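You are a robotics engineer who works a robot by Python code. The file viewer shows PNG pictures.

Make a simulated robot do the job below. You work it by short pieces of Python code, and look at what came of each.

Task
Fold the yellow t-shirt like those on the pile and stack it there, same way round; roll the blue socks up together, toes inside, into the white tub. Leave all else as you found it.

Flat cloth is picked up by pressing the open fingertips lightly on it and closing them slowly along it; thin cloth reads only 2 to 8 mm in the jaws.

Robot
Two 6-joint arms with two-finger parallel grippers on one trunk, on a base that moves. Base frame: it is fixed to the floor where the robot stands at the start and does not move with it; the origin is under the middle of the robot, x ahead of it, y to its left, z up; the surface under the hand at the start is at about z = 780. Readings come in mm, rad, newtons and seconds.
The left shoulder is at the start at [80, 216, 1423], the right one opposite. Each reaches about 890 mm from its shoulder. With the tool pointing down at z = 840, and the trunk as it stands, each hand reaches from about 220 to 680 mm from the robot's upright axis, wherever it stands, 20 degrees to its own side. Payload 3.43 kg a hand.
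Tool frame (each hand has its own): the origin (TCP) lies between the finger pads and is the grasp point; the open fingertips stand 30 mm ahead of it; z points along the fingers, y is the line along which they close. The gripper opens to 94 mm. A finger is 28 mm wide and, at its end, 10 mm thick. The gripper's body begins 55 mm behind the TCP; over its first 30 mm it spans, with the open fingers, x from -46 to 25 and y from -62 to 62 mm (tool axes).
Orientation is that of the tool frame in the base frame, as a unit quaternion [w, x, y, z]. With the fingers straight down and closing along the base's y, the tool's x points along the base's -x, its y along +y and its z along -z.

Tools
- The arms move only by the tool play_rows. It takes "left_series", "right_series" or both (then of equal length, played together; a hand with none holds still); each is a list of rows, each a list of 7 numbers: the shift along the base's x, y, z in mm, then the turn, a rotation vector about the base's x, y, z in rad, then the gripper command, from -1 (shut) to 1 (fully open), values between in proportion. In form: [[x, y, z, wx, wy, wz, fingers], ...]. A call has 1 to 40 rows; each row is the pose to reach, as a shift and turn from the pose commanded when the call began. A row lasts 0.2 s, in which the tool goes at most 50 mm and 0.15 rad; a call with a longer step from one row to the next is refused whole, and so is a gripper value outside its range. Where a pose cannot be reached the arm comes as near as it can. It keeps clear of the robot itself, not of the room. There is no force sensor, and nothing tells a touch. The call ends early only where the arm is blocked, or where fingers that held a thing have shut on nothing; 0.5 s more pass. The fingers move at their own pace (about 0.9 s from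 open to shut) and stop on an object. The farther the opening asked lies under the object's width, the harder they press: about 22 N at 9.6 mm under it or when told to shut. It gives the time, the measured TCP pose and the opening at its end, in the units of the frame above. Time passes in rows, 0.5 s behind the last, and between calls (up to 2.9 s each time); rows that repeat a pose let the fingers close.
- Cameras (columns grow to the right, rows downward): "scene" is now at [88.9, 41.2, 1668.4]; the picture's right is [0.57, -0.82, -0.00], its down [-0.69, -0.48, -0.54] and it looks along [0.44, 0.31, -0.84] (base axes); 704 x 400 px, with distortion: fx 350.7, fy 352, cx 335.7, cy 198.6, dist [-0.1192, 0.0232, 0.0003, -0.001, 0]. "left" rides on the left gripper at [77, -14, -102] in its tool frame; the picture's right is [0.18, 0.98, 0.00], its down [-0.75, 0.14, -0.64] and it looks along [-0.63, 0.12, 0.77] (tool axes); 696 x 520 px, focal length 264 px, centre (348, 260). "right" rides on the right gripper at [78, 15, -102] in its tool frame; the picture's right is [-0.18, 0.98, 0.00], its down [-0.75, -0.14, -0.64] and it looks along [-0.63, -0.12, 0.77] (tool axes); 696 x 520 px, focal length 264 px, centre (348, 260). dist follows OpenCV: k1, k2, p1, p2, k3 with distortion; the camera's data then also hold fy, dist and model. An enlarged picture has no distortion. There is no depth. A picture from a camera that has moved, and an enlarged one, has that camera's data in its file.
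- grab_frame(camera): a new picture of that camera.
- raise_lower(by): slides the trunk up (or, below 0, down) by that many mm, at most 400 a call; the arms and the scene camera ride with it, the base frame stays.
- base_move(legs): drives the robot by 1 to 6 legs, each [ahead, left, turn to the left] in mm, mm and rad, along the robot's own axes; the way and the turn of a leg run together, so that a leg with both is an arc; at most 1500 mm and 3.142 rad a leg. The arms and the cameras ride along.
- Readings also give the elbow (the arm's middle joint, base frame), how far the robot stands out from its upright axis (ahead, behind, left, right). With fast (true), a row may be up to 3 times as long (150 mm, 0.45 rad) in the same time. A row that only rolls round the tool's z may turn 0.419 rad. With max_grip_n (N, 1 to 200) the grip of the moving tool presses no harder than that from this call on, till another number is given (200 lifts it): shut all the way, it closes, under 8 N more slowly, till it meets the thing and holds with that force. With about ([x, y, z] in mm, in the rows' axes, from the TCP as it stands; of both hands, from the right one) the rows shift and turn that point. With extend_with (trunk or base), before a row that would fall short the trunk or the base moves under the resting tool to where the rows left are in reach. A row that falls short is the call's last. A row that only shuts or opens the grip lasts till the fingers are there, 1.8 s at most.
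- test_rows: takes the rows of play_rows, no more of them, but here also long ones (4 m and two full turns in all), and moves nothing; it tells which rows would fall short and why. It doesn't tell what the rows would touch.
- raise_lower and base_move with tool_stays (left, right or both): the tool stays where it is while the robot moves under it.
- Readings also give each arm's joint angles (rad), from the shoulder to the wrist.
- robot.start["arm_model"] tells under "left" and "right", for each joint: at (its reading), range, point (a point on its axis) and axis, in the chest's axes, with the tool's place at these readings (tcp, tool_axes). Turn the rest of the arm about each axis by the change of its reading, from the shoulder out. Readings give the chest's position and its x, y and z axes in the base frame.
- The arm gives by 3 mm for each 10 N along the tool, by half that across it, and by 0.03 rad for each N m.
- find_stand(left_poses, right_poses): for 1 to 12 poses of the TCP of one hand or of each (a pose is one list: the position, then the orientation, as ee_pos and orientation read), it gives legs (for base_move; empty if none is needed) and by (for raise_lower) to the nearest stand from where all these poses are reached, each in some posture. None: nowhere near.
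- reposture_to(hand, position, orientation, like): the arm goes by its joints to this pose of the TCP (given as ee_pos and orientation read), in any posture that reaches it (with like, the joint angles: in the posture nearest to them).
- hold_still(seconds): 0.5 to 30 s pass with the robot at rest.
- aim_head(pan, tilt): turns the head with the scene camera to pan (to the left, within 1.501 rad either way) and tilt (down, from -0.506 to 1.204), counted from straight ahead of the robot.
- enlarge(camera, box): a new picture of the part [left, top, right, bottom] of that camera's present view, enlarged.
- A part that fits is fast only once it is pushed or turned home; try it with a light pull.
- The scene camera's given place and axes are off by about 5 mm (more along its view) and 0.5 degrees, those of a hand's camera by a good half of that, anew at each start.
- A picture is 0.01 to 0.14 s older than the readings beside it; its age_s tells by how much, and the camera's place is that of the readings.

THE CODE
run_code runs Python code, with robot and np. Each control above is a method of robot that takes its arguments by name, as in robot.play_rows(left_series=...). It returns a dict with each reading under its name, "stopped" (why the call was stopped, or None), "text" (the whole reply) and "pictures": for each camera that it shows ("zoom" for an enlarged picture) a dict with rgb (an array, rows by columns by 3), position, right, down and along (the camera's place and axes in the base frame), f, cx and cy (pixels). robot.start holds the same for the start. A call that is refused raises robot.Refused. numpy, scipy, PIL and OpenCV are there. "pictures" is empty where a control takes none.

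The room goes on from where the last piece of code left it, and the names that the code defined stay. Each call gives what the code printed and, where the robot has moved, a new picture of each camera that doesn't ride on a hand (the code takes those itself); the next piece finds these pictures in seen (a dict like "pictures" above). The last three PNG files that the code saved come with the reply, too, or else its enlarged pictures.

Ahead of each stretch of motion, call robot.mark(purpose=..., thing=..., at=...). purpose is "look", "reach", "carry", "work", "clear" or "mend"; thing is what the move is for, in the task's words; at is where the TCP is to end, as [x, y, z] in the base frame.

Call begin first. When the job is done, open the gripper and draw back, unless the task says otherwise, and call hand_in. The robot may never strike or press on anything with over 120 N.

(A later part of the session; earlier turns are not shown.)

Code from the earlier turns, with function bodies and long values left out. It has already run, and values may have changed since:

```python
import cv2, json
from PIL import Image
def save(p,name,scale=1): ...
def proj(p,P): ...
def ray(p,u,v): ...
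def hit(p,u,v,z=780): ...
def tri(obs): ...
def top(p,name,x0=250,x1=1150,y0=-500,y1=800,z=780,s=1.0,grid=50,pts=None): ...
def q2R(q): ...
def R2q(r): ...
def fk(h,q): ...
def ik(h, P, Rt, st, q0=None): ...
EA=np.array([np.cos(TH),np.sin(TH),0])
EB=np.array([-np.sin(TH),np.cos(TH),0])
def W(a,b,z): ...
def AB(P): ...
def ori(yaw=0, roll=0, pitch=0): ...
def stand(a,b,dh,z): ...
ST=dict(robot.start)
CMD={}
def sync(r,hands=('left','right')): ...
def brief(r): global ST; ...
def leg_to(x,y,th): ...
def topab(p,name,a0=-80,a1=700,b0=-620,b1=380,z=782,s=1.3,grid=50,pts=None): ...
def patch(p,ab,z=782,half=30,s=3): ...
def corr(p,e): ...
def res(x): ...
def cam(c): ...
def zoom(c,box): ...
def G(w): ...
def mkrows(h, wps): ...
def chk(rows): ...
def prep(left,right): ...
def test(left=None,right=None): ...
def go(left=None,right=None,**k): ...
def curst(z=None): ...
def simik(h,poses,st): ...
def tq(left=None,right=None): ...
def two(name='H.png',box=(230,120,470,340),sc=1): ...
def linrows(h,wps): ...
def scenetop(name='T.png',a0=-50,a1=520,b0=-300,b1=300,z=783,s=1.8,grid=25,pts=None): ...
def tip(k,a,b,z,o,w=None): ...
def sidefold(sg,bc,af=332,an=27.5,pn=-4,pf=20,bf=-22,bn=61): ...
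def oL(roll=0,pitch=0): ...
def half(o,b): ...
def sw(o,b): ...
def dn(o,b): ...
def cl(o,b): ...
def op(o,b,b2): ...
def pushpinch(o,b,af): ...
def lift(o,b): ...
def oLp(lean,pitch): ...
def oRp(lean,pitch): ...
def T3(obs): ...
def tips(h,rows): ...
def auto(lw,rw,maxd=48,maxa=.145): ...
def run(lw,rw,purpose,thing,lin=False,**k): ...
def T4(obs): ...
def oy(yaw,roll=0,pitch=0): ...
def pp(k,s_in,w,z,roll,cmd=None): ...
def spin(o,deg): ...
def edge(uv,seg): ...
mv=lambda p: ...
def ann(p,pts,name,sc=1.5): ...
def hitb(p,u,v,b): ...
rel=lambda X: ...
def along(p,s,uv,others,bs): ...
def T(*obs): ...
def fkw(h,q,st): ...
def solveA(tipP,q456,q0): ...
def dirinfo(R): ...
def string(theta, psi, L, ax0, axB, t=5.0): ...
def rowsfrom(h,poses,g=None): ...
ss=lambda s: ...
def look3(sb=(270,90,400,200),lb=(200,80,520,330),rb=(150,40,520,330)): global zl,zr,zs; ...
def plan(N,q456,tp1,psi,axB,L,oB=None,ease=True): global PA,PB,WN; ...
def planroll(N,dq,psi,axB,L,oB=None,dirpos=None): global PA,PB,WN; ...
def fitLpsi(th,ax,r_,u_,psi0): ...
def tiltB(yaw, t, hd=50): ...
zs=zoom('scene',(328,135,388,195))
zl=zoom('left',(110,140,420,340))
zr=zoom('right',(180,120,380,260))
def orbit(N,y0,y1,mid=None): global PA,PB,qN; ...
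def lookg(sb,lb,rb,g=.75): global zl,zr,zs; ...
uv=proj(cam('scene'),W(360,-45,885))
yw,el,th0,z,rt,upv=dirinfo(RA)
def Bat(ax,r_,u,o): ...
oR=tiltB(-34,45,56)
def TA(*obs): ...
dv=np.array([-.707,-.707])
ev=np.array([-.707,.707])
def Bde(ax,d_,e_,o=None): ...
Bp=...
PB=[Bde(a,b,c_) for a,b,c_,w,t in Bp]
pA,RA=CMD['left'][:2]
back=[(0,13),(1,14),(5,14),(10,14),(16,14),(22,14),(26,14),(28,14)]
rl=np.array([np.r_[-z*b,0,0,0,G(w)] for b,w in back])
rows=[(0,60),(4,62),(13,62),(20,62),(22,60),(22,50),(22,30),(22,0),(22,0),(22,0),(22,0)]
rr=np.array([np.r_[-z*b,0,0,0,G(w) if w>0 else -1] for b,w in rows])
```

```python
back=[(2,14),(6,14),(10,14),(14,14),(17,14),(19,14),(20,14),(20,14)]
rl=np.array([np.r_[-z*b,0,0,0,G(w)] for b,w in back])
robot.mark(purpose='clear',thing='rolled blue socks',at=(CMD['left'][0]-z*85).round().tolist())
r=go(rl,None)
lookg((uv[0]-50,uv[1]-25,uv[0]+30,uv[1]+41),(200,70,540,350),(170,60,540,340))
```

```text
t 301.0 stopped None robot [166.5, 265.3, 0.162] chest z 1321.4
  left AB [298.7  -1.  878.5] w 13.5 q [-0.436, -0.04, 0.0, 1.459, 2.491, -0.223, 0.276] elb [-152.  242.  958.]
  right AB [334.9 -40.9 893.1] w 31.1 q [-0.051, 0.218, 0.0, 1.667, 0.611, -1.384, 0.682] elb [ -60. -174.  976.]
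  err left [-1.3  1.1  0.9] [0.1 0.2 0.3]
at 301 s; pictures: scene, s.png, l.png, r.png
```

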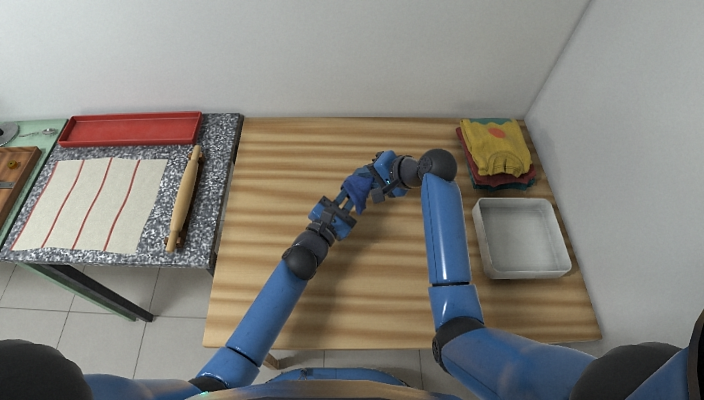

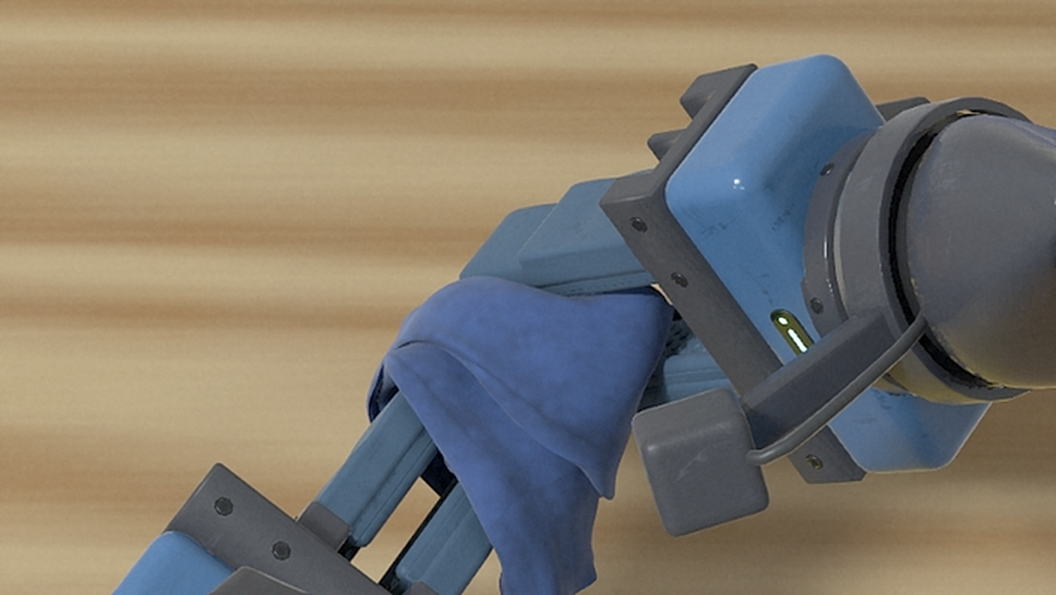

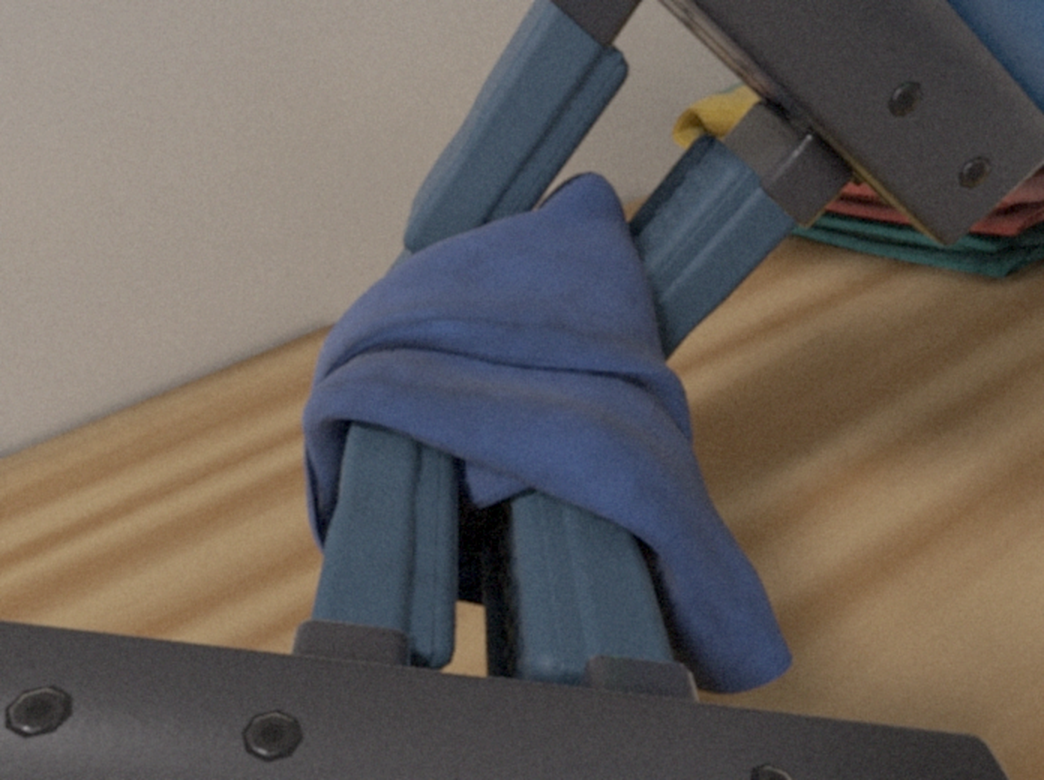

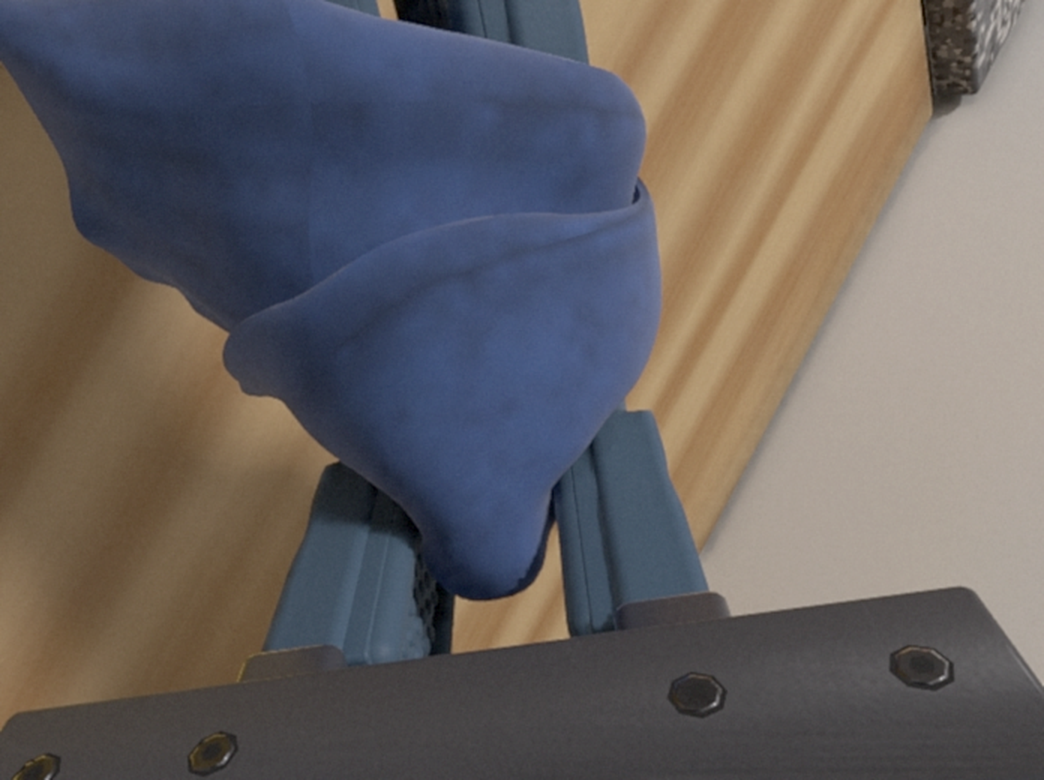

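```python
robot.mark(purpose='mend',thing='rolled blue socks',at=CMD['right'][0].round().tolist())
r=go(None,np.array([np.r_[np.zeros(6),-1]]*3),max_grip_n=200)
lookg((uv[0]-50,uv[1]-25,uv[0]+30,uv[1]+41),(200,70,540,350),(150,30,540,330))
```

```text
t 302.4 stopped None robot [166.5, 265.3, 0.162] chest z 1321.4
  left AB [298.3  -0.6 879.1] w 12.7 q [-0.436, -0.04, 0.0, 1.461, 2.492, -0.225, 0.278] elb [-153.  242.  958.]
  right AB [334.5 -40.6 893. ] w 12.7 q [-0.051, 0.22, 0.0, 1.665, 0.613, -1.388, 0.679] elb [ -60. -174.  976.]
  err right [0.3 0.4 0.4] [-0.3 -0.1  0.1]
at 302 s; pictures: scene, s.png, l.png, r.png
```

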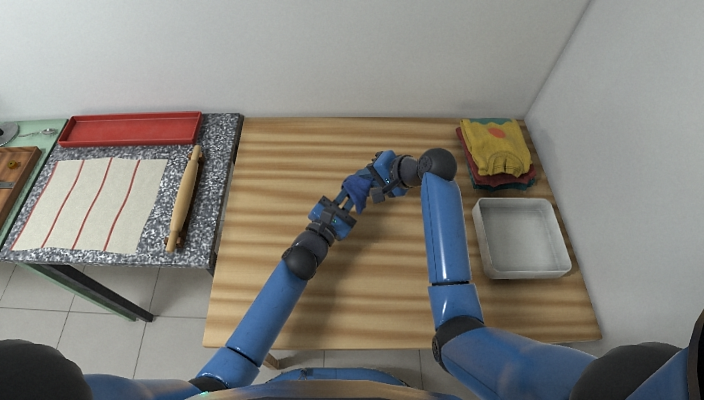

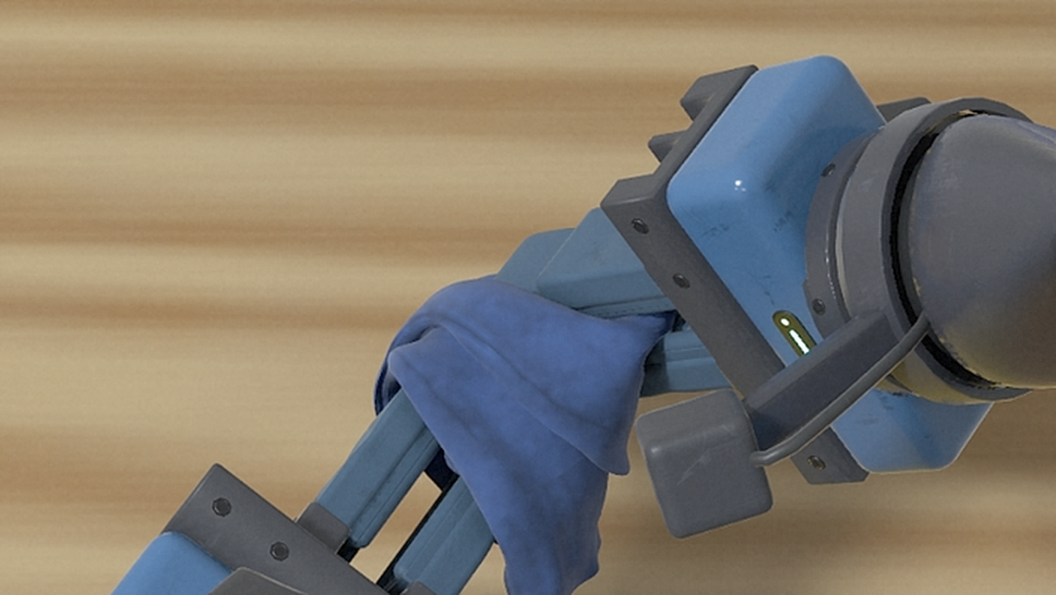

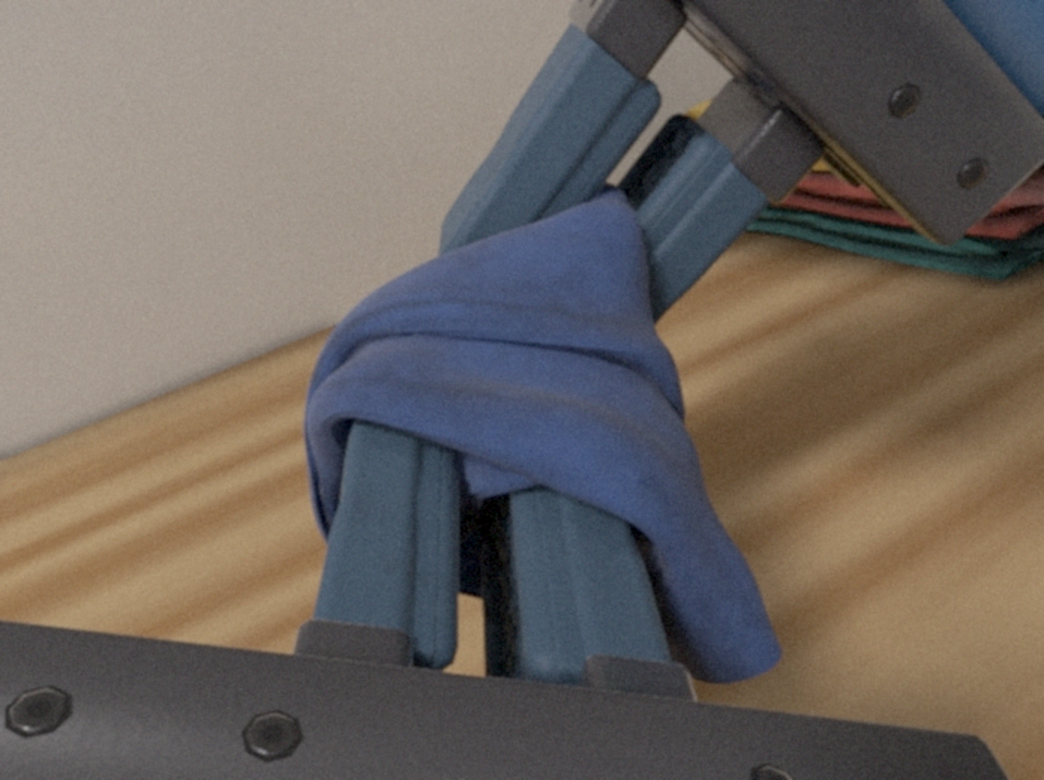

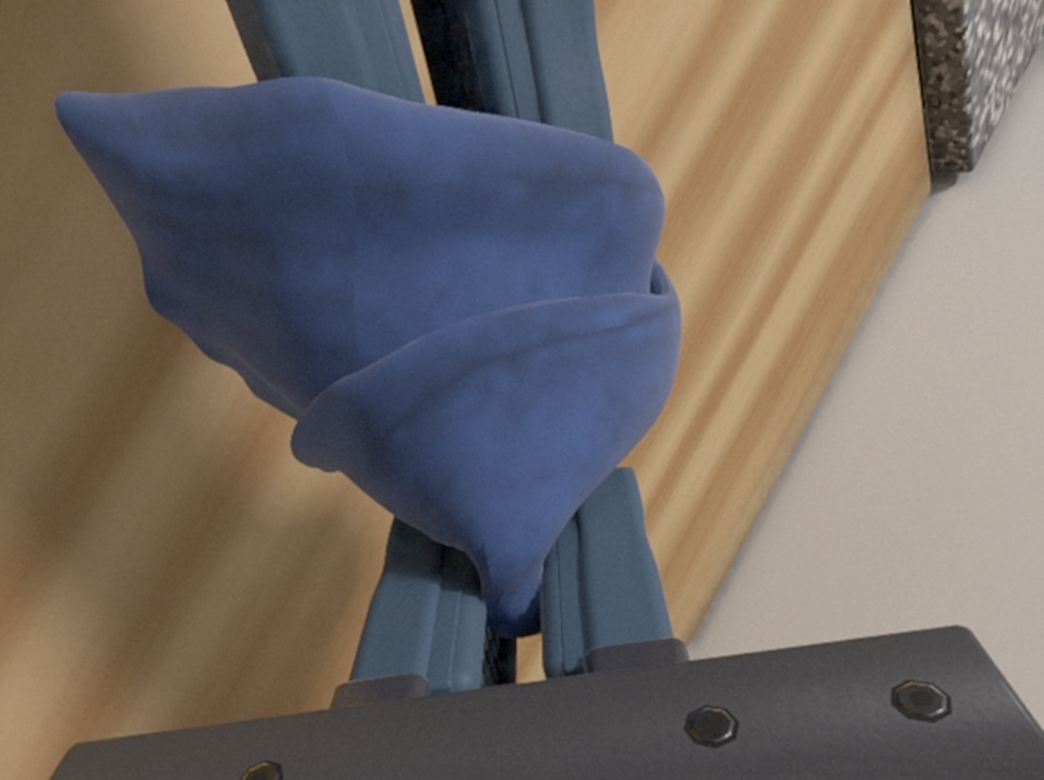

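```python
back=[(0,-5),(2,-12),(5,-19),(9,-25),(13,-29),(17,-31),(20,-32)]
rl=np.array([np.r_[-z*b,-z*np.radians(t),G(14)] for b,t in back])
robot.mark(purpose='clear',thing='rolled blue socks',at=(CMD['left'][0]-z*65).round().tolist())
r=go(rl,None)
lookg((uv[0]-50,uv[1]-25,uv[0]+30,uv[1]+41),(200,70,540,350),(150,10,540,310))
```

```text
t 304.3 stopped None robot [166.5, 265.3, 0.162] chest z 1321.4
  left AB [282.2   9.3 878.2] w 14.3 q [-0.429, -0.093, 0.0, 1.51, 2.48, -0.23, -0.269] elb [-170.  250.  957.]
  right AB [334.7 -40.3 893. ] w 12.4 q [-0.051, 0.22, 0.0, 1.663, 0.614, -1.388, 0.679] elb [ -59. -174.  976.]
  err left [-0.9  0.4  1.2] [-0.2  0.1  0.3]
at 304 s; pictures: scene, s.png, l.png, r.png
```

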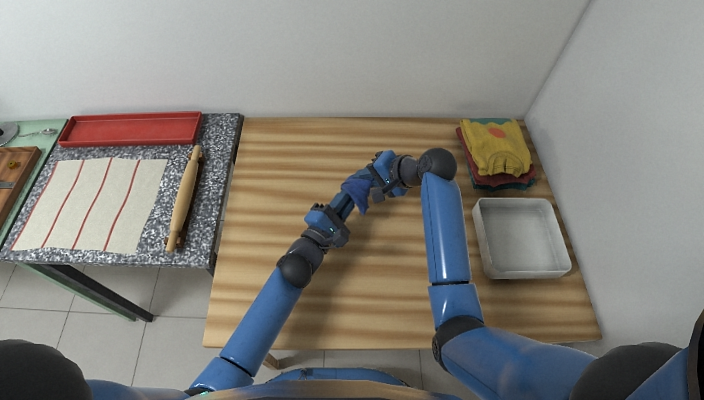

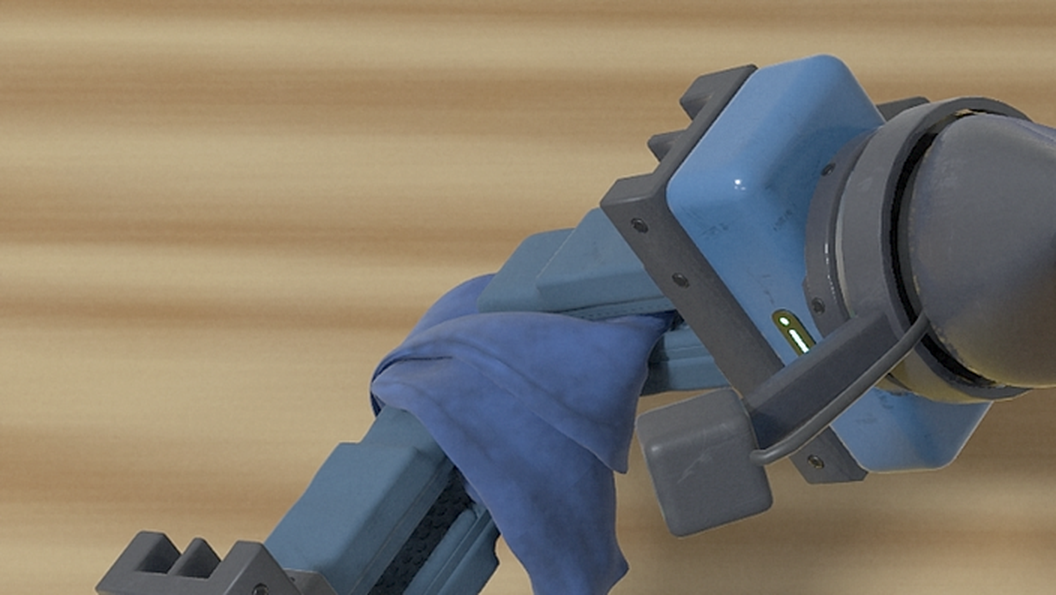

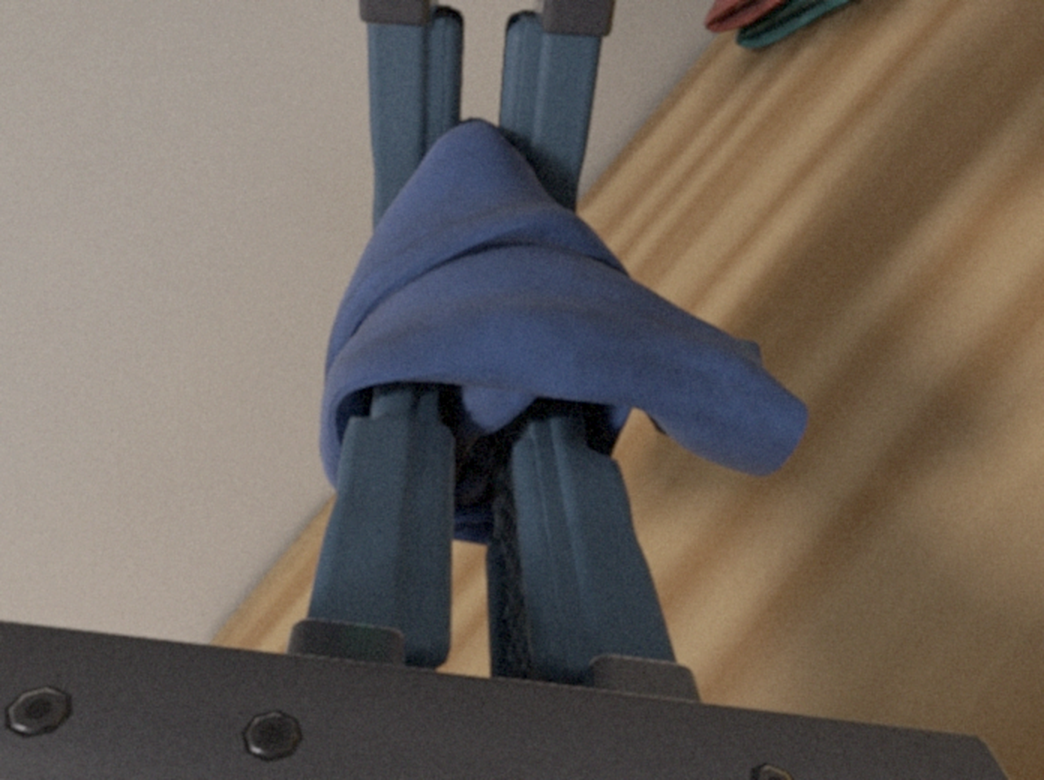

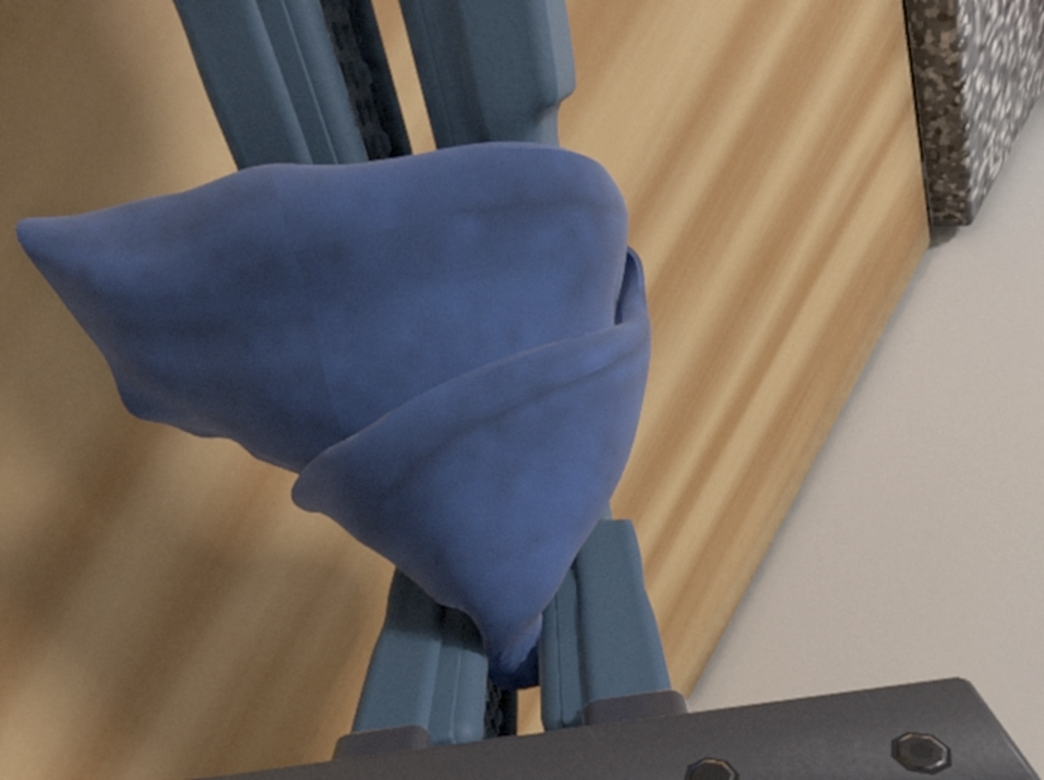

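```python
back=[3,8,14,21,30,42,56,68,76,80]
rl=np.array([np.r_[-z*b,0,0,0,G(14)] for b in back])
print(robot.test_rows(left_series=rl.tolist())['text'][:100])
robot.mark(purpose='clear',thing='rolled blue socks',at=(CMD['left'][0]-z*80).round().tolist())
r=go(rl,None)
lookg((uv[0]-45,uv[1]-15,uv[0]+25,uv[1]+50),(270,110,450,260),(110,0,520,320))
```

```text
every row is in reach
t 306.6 stopped None robot [166.5, 265.3, 0.162] chest z 1321.4
  left AB [215.   53.4 876. ] w 14.3 q [-0.379, -0.304, 0.0, 1.689, 2.403, -0.286, -0.197] elb [-240.  278.  965.]
  right AB [334.5 -40.2 893. ] w 12.4 q [-0.049, 0.22, 0.0, 1.663, 0.614, -1.388, 0.679] elb [ -59. -174.  976.]
  err left [-1.3  0.7  1.4] [-0.2  0.1  0.3]
at 307 s; pictures: scene, s.png, l.png, r.png
```

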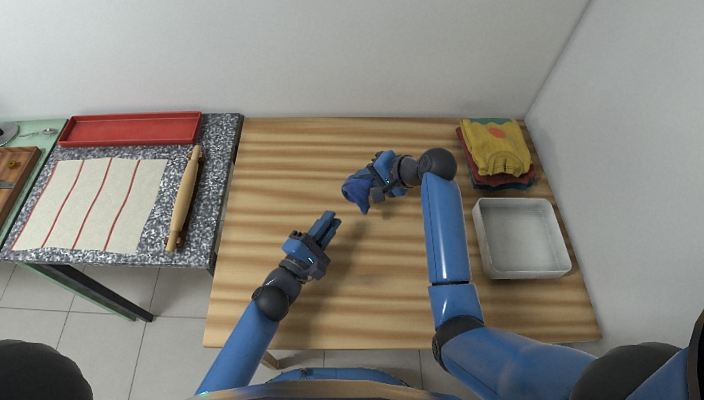

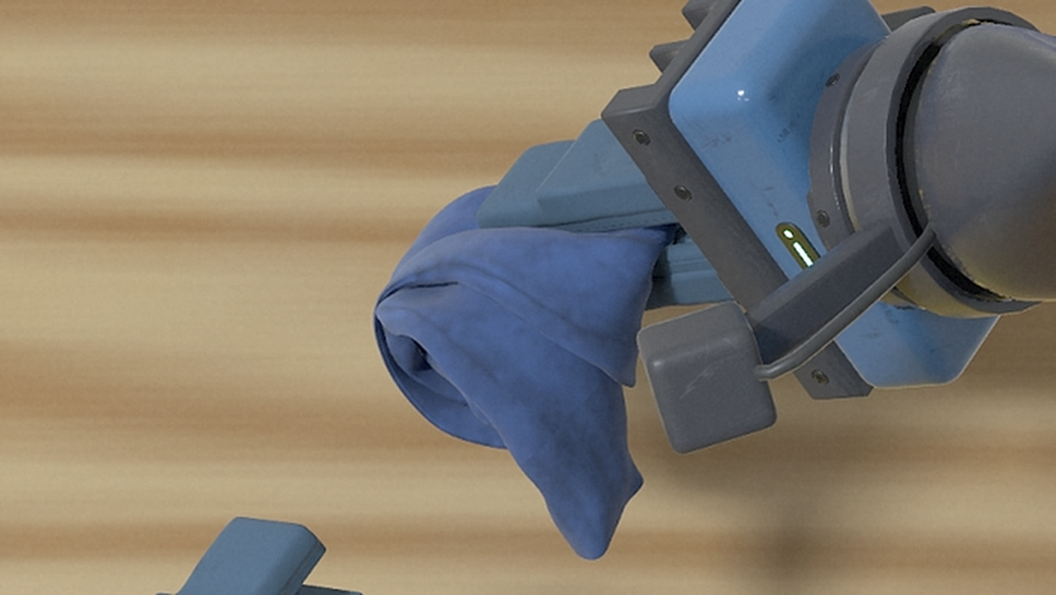

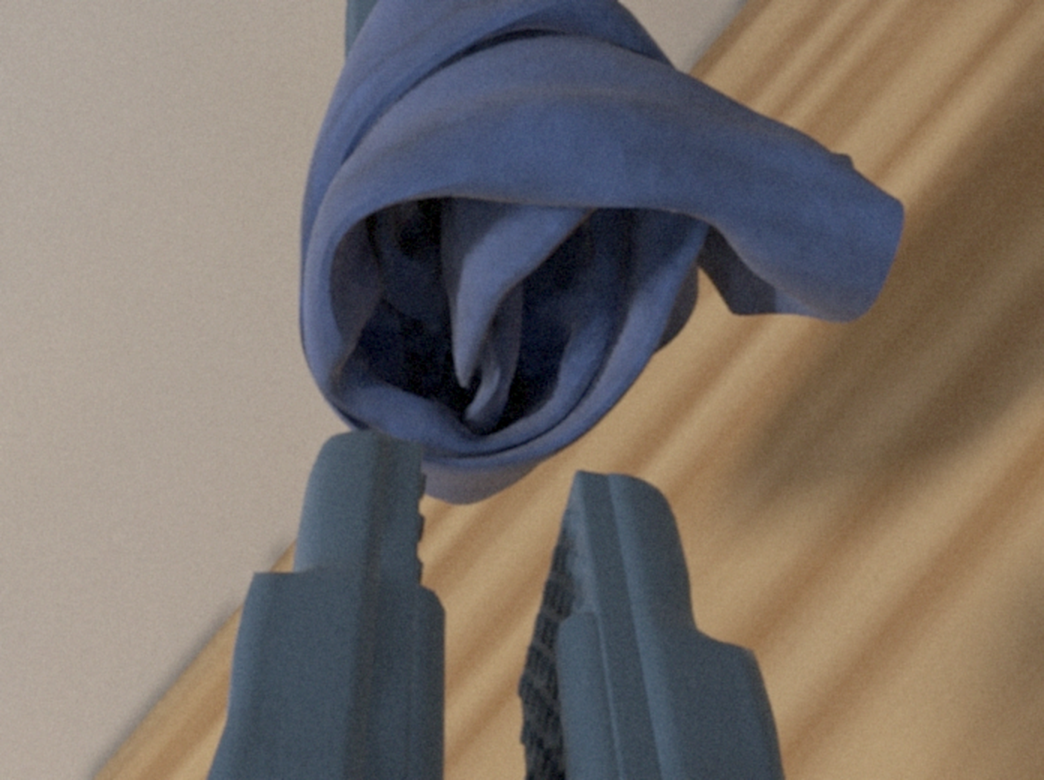

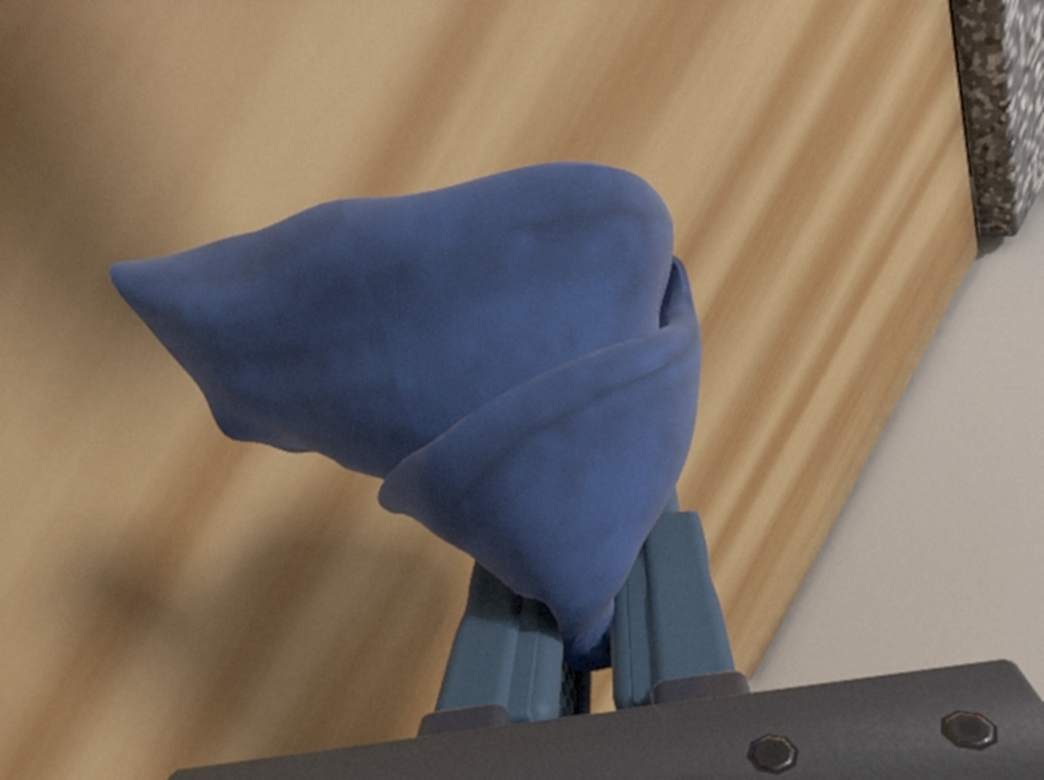

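```python
pB,RB=np.array(ST['right_ee_pos']),q2R(ST['right_orientation']); tB=pB+30*RB.apply([0,0,1])
def TB(*obs):
    X,e=tri([(p,u/1.5,v/1.5) for p,u,v in obs]); return RB.inv().apply(X-tB).round(1),np.abs(e).max().round(1)
print('axes',[np.round([RB.apply(v)@EA,RB.apply(v)@EB,RB.apply(v)[2]],2) for v in np.eye(3)])
print('s2 cuff near corner',TB((zr,113,272),(zs,594,556),(zl,880,270)))
print('s2 cuff mid',TB((zr,228,433),(zs,642,483),(zl,848,157)))
print('s1 fold corner',TB((zr,380,497),(zs,634,385)))
print('near rim left',TB((zr,678,260),(zs,378,305),(zl,312,300)))
def hitx(p,u,v,x):
    d=RB.inv().apply(ray(p,u/1.5,v/1.5)); o=RB.inv().apply(np.array(p['position'])-tB); return (o+d*(x-o[0])/d[0]).round(0)
for uv_ in [(305,340),(340,420),(450,475),(580,430),(680,300),(700,215),(560,205),(420,195),(340,225),(470,380),(735,314),(860,318),(903,210)]: print(uv_,hitx(zl,*uv_,58))
zl2=zoom('left',(230,40,490,260)); save(zl2,'l.png',1.5)
zt=zoom('scene',(450,180,590,290)); save(zt,'s.png',1.5)
```

```text
axes [array([-0.83,  0.56, -0.  ]), array([0.39, 0.59, 0.71]), array([ 0.39,  0.59, -0.71])]
s2 cuff near corner (array([ 69.6, -56.6, -29.3]), np.float64(10.5))
s2 cuff mid (array([ 47.2, -52.4, -35.4]), np.float64(10.6))
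s1 fold corner (array([ 33.2, -31.5, -38. ]), np.float64(6.2))
near rim left (array([ 55.9,  22.9, -12. ]), np.float64(15.9))
(305, 340) [ 58.  22. -10.]
(340, 420) [58. 17.  2.]
(450, 475) [58.  0. 10.]
(580, 430) [ 58. -19.   2.]
(680, 300) [ 58. -31. -19.]
(700, 215) [ 58. -32. -31.]
(560, 205) [ 58. -13. -31.]
(420, 195) [ 58.   6. -31.]
(340, 225) [ 58.  17. -26.]
(470, 380) [58. -2. -5.]
(735, 314) [ 58. -39. -17.]
(860, 318) [ 58. -57. -18.]
(903, 210) [ 58. -59. -33.]
at 307 s; pictures: l.png, s.png
```

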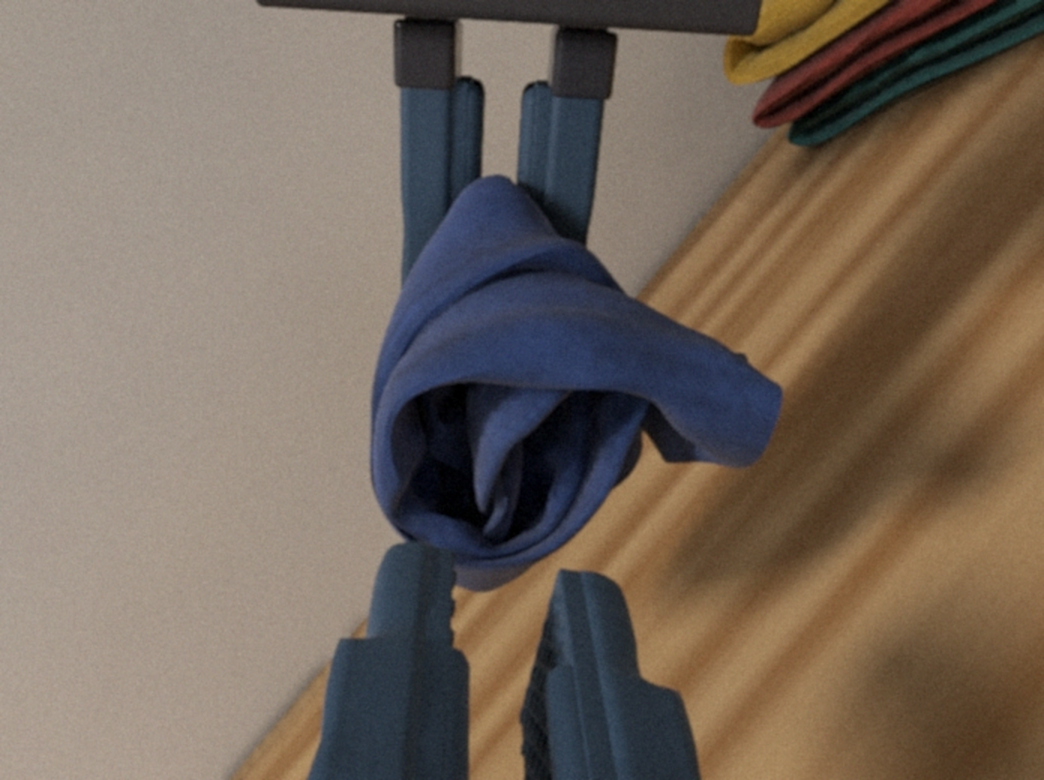

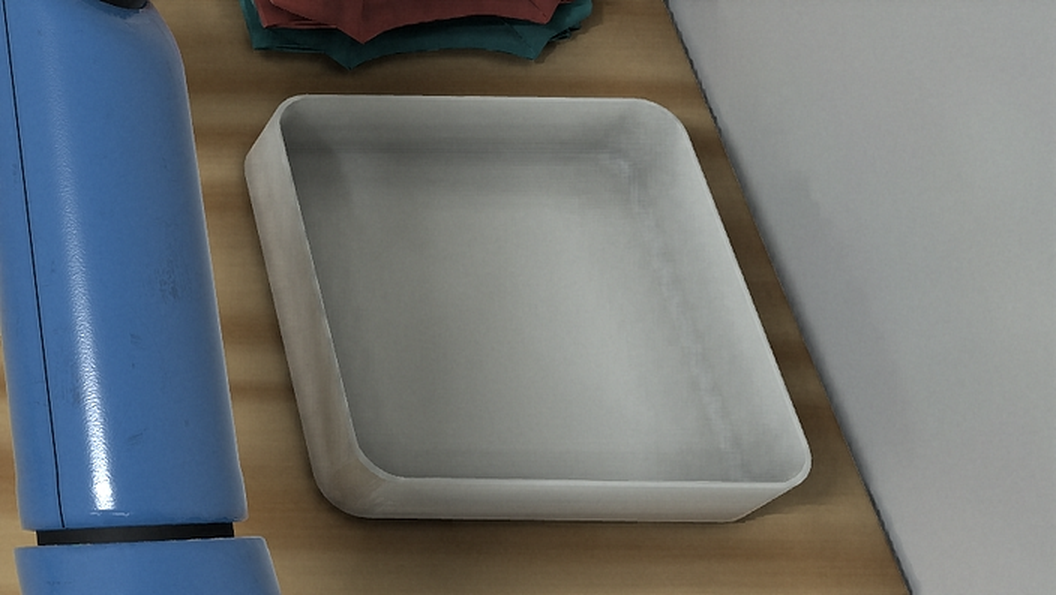

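```python
def hz(u,v,z): return AB(hit(zt,u/1.5,v/1.5,z)).round(1)
print('near bottom',hz(400,520,781.3),hz(700,521,781.3),'left bottom',hz(250,190,781.3),hz(312,470,781.3))
for zz in (825,835,845,855):
    print(zz,'near rim',hz(450,480,zz),hz(750,484,zz),'left rim',hz(284,130,zz),hz(355,440,zz),'far rim',hz(350,97,zz),hz(620,100,zz),'right rim',hz(690,135,zz),hz(806,450,zz))
print('far floor line',hz(400,158,784),hz(560,158,784))
# gripper outline of the right hand from the left camera (plane x=+12 / x=0)
pl=cam('left'); save(pl,'l.png',1.5)
ps=zoom('scene',(340,130,470,230)); 
img=np.array(Image.fromarray(ps['rgb'].astype(np.uint8)).resize((1056,595)))
for s_,hw in ((85,62),(100,62),(115,62),(140,55),(160,45),(200,45),(235,45)):
    pts=[tB+RB.apply([x,y,-s_]) for x,y in ((20,-hw),(20,hw),(-20,hw),(-20,-hw),(20,-hw))]
    cv2.polylines(img,[(np.array([proj(ps,p) for p in pts])*1.5).astype(np.int32)],False,(255,255,0),1)
Image.fromarray(img).save('s.png')
```

```text
near bottom [ 115.5 -356.4  781.3] [ 114.8 -493.1  781.3] left bottom [ 288.2 -325.3  781.3] [ 139.5 -321.8  781.3]
825 near rim [ 118.4 -361.   825. ] [ 116.3 -491.3  825. ] left rim [ 297.2 -329.1  825. ] [ 136.9 -324.1  825. ] far rim [ 316.3 -366.2  825. ] [ 314.3 -499.6  825. ] right rim [ 294.  -527.3  825. ] [ 131.8 -521.7  825. ]
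835 near rim [ 114.8 -355.7  835. ] [ 112.7 -484.1  835. ] left rim [ 291.2 -324.2  835. ] [ 133.  -319.3  835. ] far rim [ 310.  -360.8  835. ] [ 308.  -492.4  835. ] right rim [ 287.9 -519.7  835. ] [ 128.  -514.1  835. ]
845 near rim [ 111.1 -350.3  845. ] [ 109.1 -477.   845. ] left rim [ 285.1 -319.3  845. ] [ 129.1 -314.4  845. ] far rim [ 303.6 -355.4  845. ] [ 301.7 -485.2  845. ] right rim [ 281.9 -512.   845. ] [ 124.1 -506.6  845. ]
855 near rim [ 107.4 -344.9  855. ] [ 105.4 -469.9  855. ] left rim [ 279.  -314.3  855. ] [ 125.2 -309.5  855. ] far rim [ 297.3 -349.9  855. ] [ 295.4 -477.9  855. ] right rim [ 275.9 -504.4  855. ] [ 120.3 -499.1  855. ]
far floor line [ 305.3 -405.   784. ] [ 305.1 -487.   784. ]
at 307 s; pictures: l.png, s.png
```

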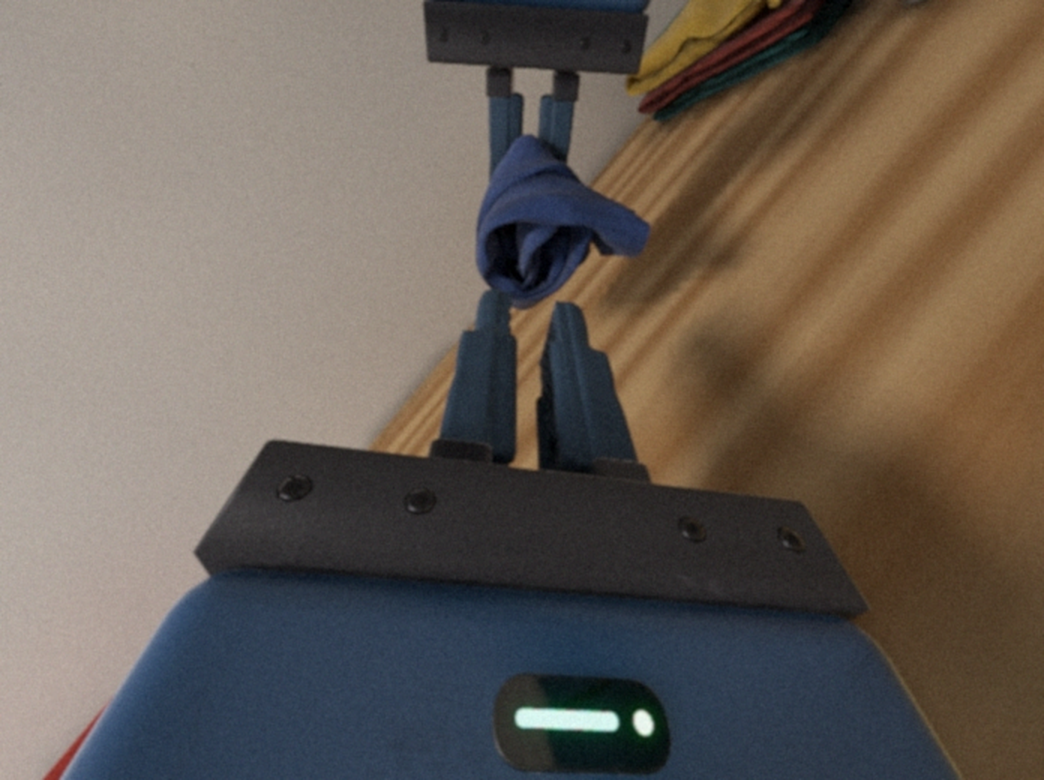

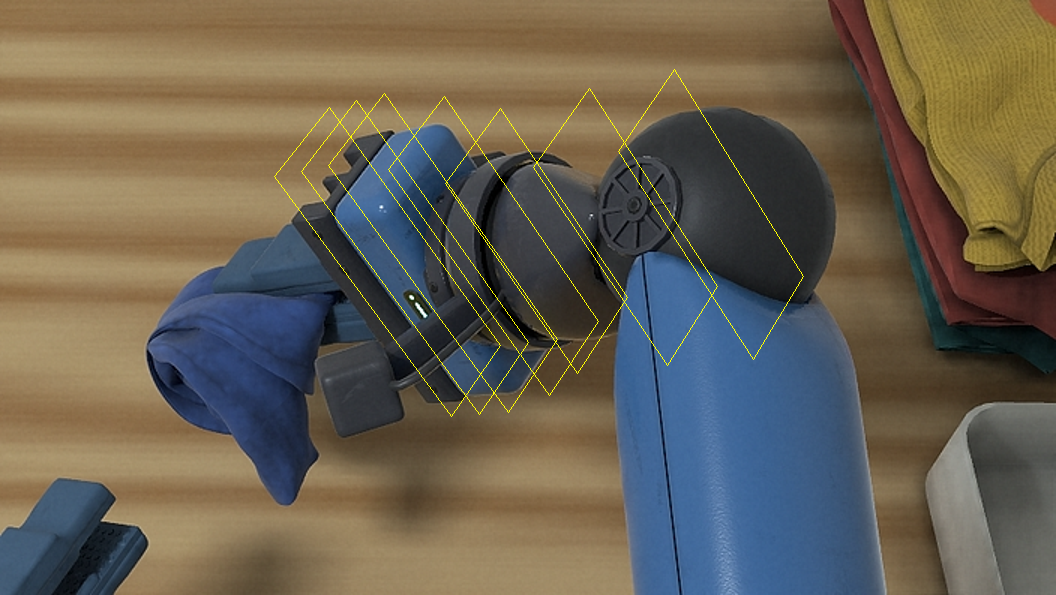

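```python
def oT(r): return tiltB(-90,r,0)
def clear(a,zt_,r,w=12):
    r=np.radians(r); hw=max(53,w/2+16)
    P=[(0,w/2+10),(20,w/2+14),(84,w/2+20),(85,hw),(100,hw),(101,53),(135,53),(136,38),(200,38),(205,44),(250,46)]
    pts=np.array([(a-(s*np.sin(r)+h*np.cos(r)),zt_+s*np.cos(r)-h*np.sin(r)) for s,h in P])
    dense=np.vstack([np.linspace(pts[i],pts[i+1],20) for i in range(len(pts)-1)])
    wall=np.array([(x,zz) for x in (113,118) for zz in np.arange(784,834,2)])
    dmin=np.min(np.linalg.norm(dense[:,None]-wall[None],axis=2)); return round(dmin,1),round(dense[:,1].min()-784,1)
path=[(292,860,62),(294,826,62),(292,817,62),(281,811,61),(269,806.5,58),(257,803.5,53),(248,802,50)]
for p in path: print(p,clear(*p))
simik('right',[(tip(0,325,-200,915,tiltB(-60,52,30))[1],tiltB(-60,52,30))]+[(tip(0,a,-455,z_,oT(r_))[1],oT(r_)) for a,z_,r_ in path]+[(tip(0,255,-455,830,oT(25))[1],oT(25)),(tip(0,255,-455,900,oT(20))[1],oT(20))],curst())
print([np.round([oT(60).apply(v)@EA,oT(60).apply(v)@EB,oT(60).apply(v)[2]],2) for v in np.eye(3)])
```

```text
(292, 860, 62) (np.float64(53.7), np.float64(61.9))
(294, 826, 62) (np.float64(33.6), np.float64(27.9))
(292, 817, 62) (np.float64(30.0), np.float64(18.9))
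(281, 811, 61) (np.float64(19.2), np.float64(13.0))
(269, 806.5, 58) (np.float64(8.5), np.float64(8.9))
(257, 803.5, 53) (np.float64(7.9), np.float64(6.7))
(248, 802, 50) (np.float64(7.6), np.float64(5.7))
   right [ 305. -212.  933.] e 0.0 [ 0.32  0.05  1.95  0.65 -1.35  0.8 ] elb [-124. -197.  961.] wr [ 165. -293. 1060.]
   right [ 266. -455.  874.] e 0.0 [ 0.81  0.06  1.65  0.86 -1.01  0.55] elb [-135. -222.  962.] wr [  85. -455.  970.]
   right [ 268. -455.  840.] e 0.0 [ 0.81  0.07  1.54  0.92 -0.94  0.45] elb [-133. -224.  962.] wr [  87. -455.  936.]
   right [ 266. -455.  831.] e 0.0 [ 0.81  0.07  1.51  0.94 -0.92  0.42] elb [-133. -224.  962.] wr [  85. -455.  927.]
   right [ 255. -455.  826.] e 0.0 [ 0.83  0.05  1.52  0.93 -0.94  0.42] elb [-138. -220.  961.] wr [  75. -455.  925.]
   right [ 244. -455.  822.] e 0.0 [ 0.84  0.04  1.56  0.86 -0.99  0.46] elb [-142. -217.  961.] wr [  70. -455.  931.]
   right [ 233. -455.  822.] e 0.0 [ 0.84  0.03  1.61  0.75 -1.06  0.54] elb [-143. -216.  961.] wr [  69. -455.  945.]
   right [ 225. -455.  821.] e 0.0 [ 0.84  0.03  1.63  0.7  -1.11  0.59] elb [-143. -215.  960.] wr [  68. -455.  953.]
   right [ 242. -455.  857.] e 0.0 [ 0.69  0.23  1.67  0.27 -1.55  0.92] elb [ -85. -255.  977.] wr [ 156. -455. 1043.]
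   right [ 245. -455.  928.] e 0.0 [ 0.66  0.33  1.77  0.22 -1.82  0.99] elb [ -55. -274.  991.] wr [ 175. -455. 1121.]
[array([ 0.,  1., -0.]), array([0.5 , 0.  , 0.87]), array([ 0.87, -0.  , -0.5 ])]
at 307 s; pictures: none, as the robot has not moved
```

```python
rw=[tip(3,340,-70,895,tiltB(-42,47,48)),tip(9,315,-270,915,tiltB(-68,55,22)),tip(14,294,-430,892,tiltB(-87,61,3)),tip(18,291,-455,850,oT(62))]
r=run(None,rw,'carry','rolled blue socks')
lookg((465,170,585,275),(270,110,450,260),(110,0,560,340))
```

```text
t 310.8 stopped None robot [166.5, 265.3, 0.162] chest z 1321.4
  left AB [215.4  53.2 875.9] w 14.3 q [-0.379, -0.302, 0.0, 1.689, 2.403, -0.286, -0.197] elb [-240.  278.  965.]
  right AB [ 264.6 -454.4  864.6] w 12.2 q [0.81, 0.056, 0.0, 1.63, 0.873, -0.991, 0.531] elb [-135. -221.  962.]
  err right [0.  0.6 0.5] [ 0.   0.1 -0. ]
at 311 s; pictures: scene, s.png, l.png, r.png
```

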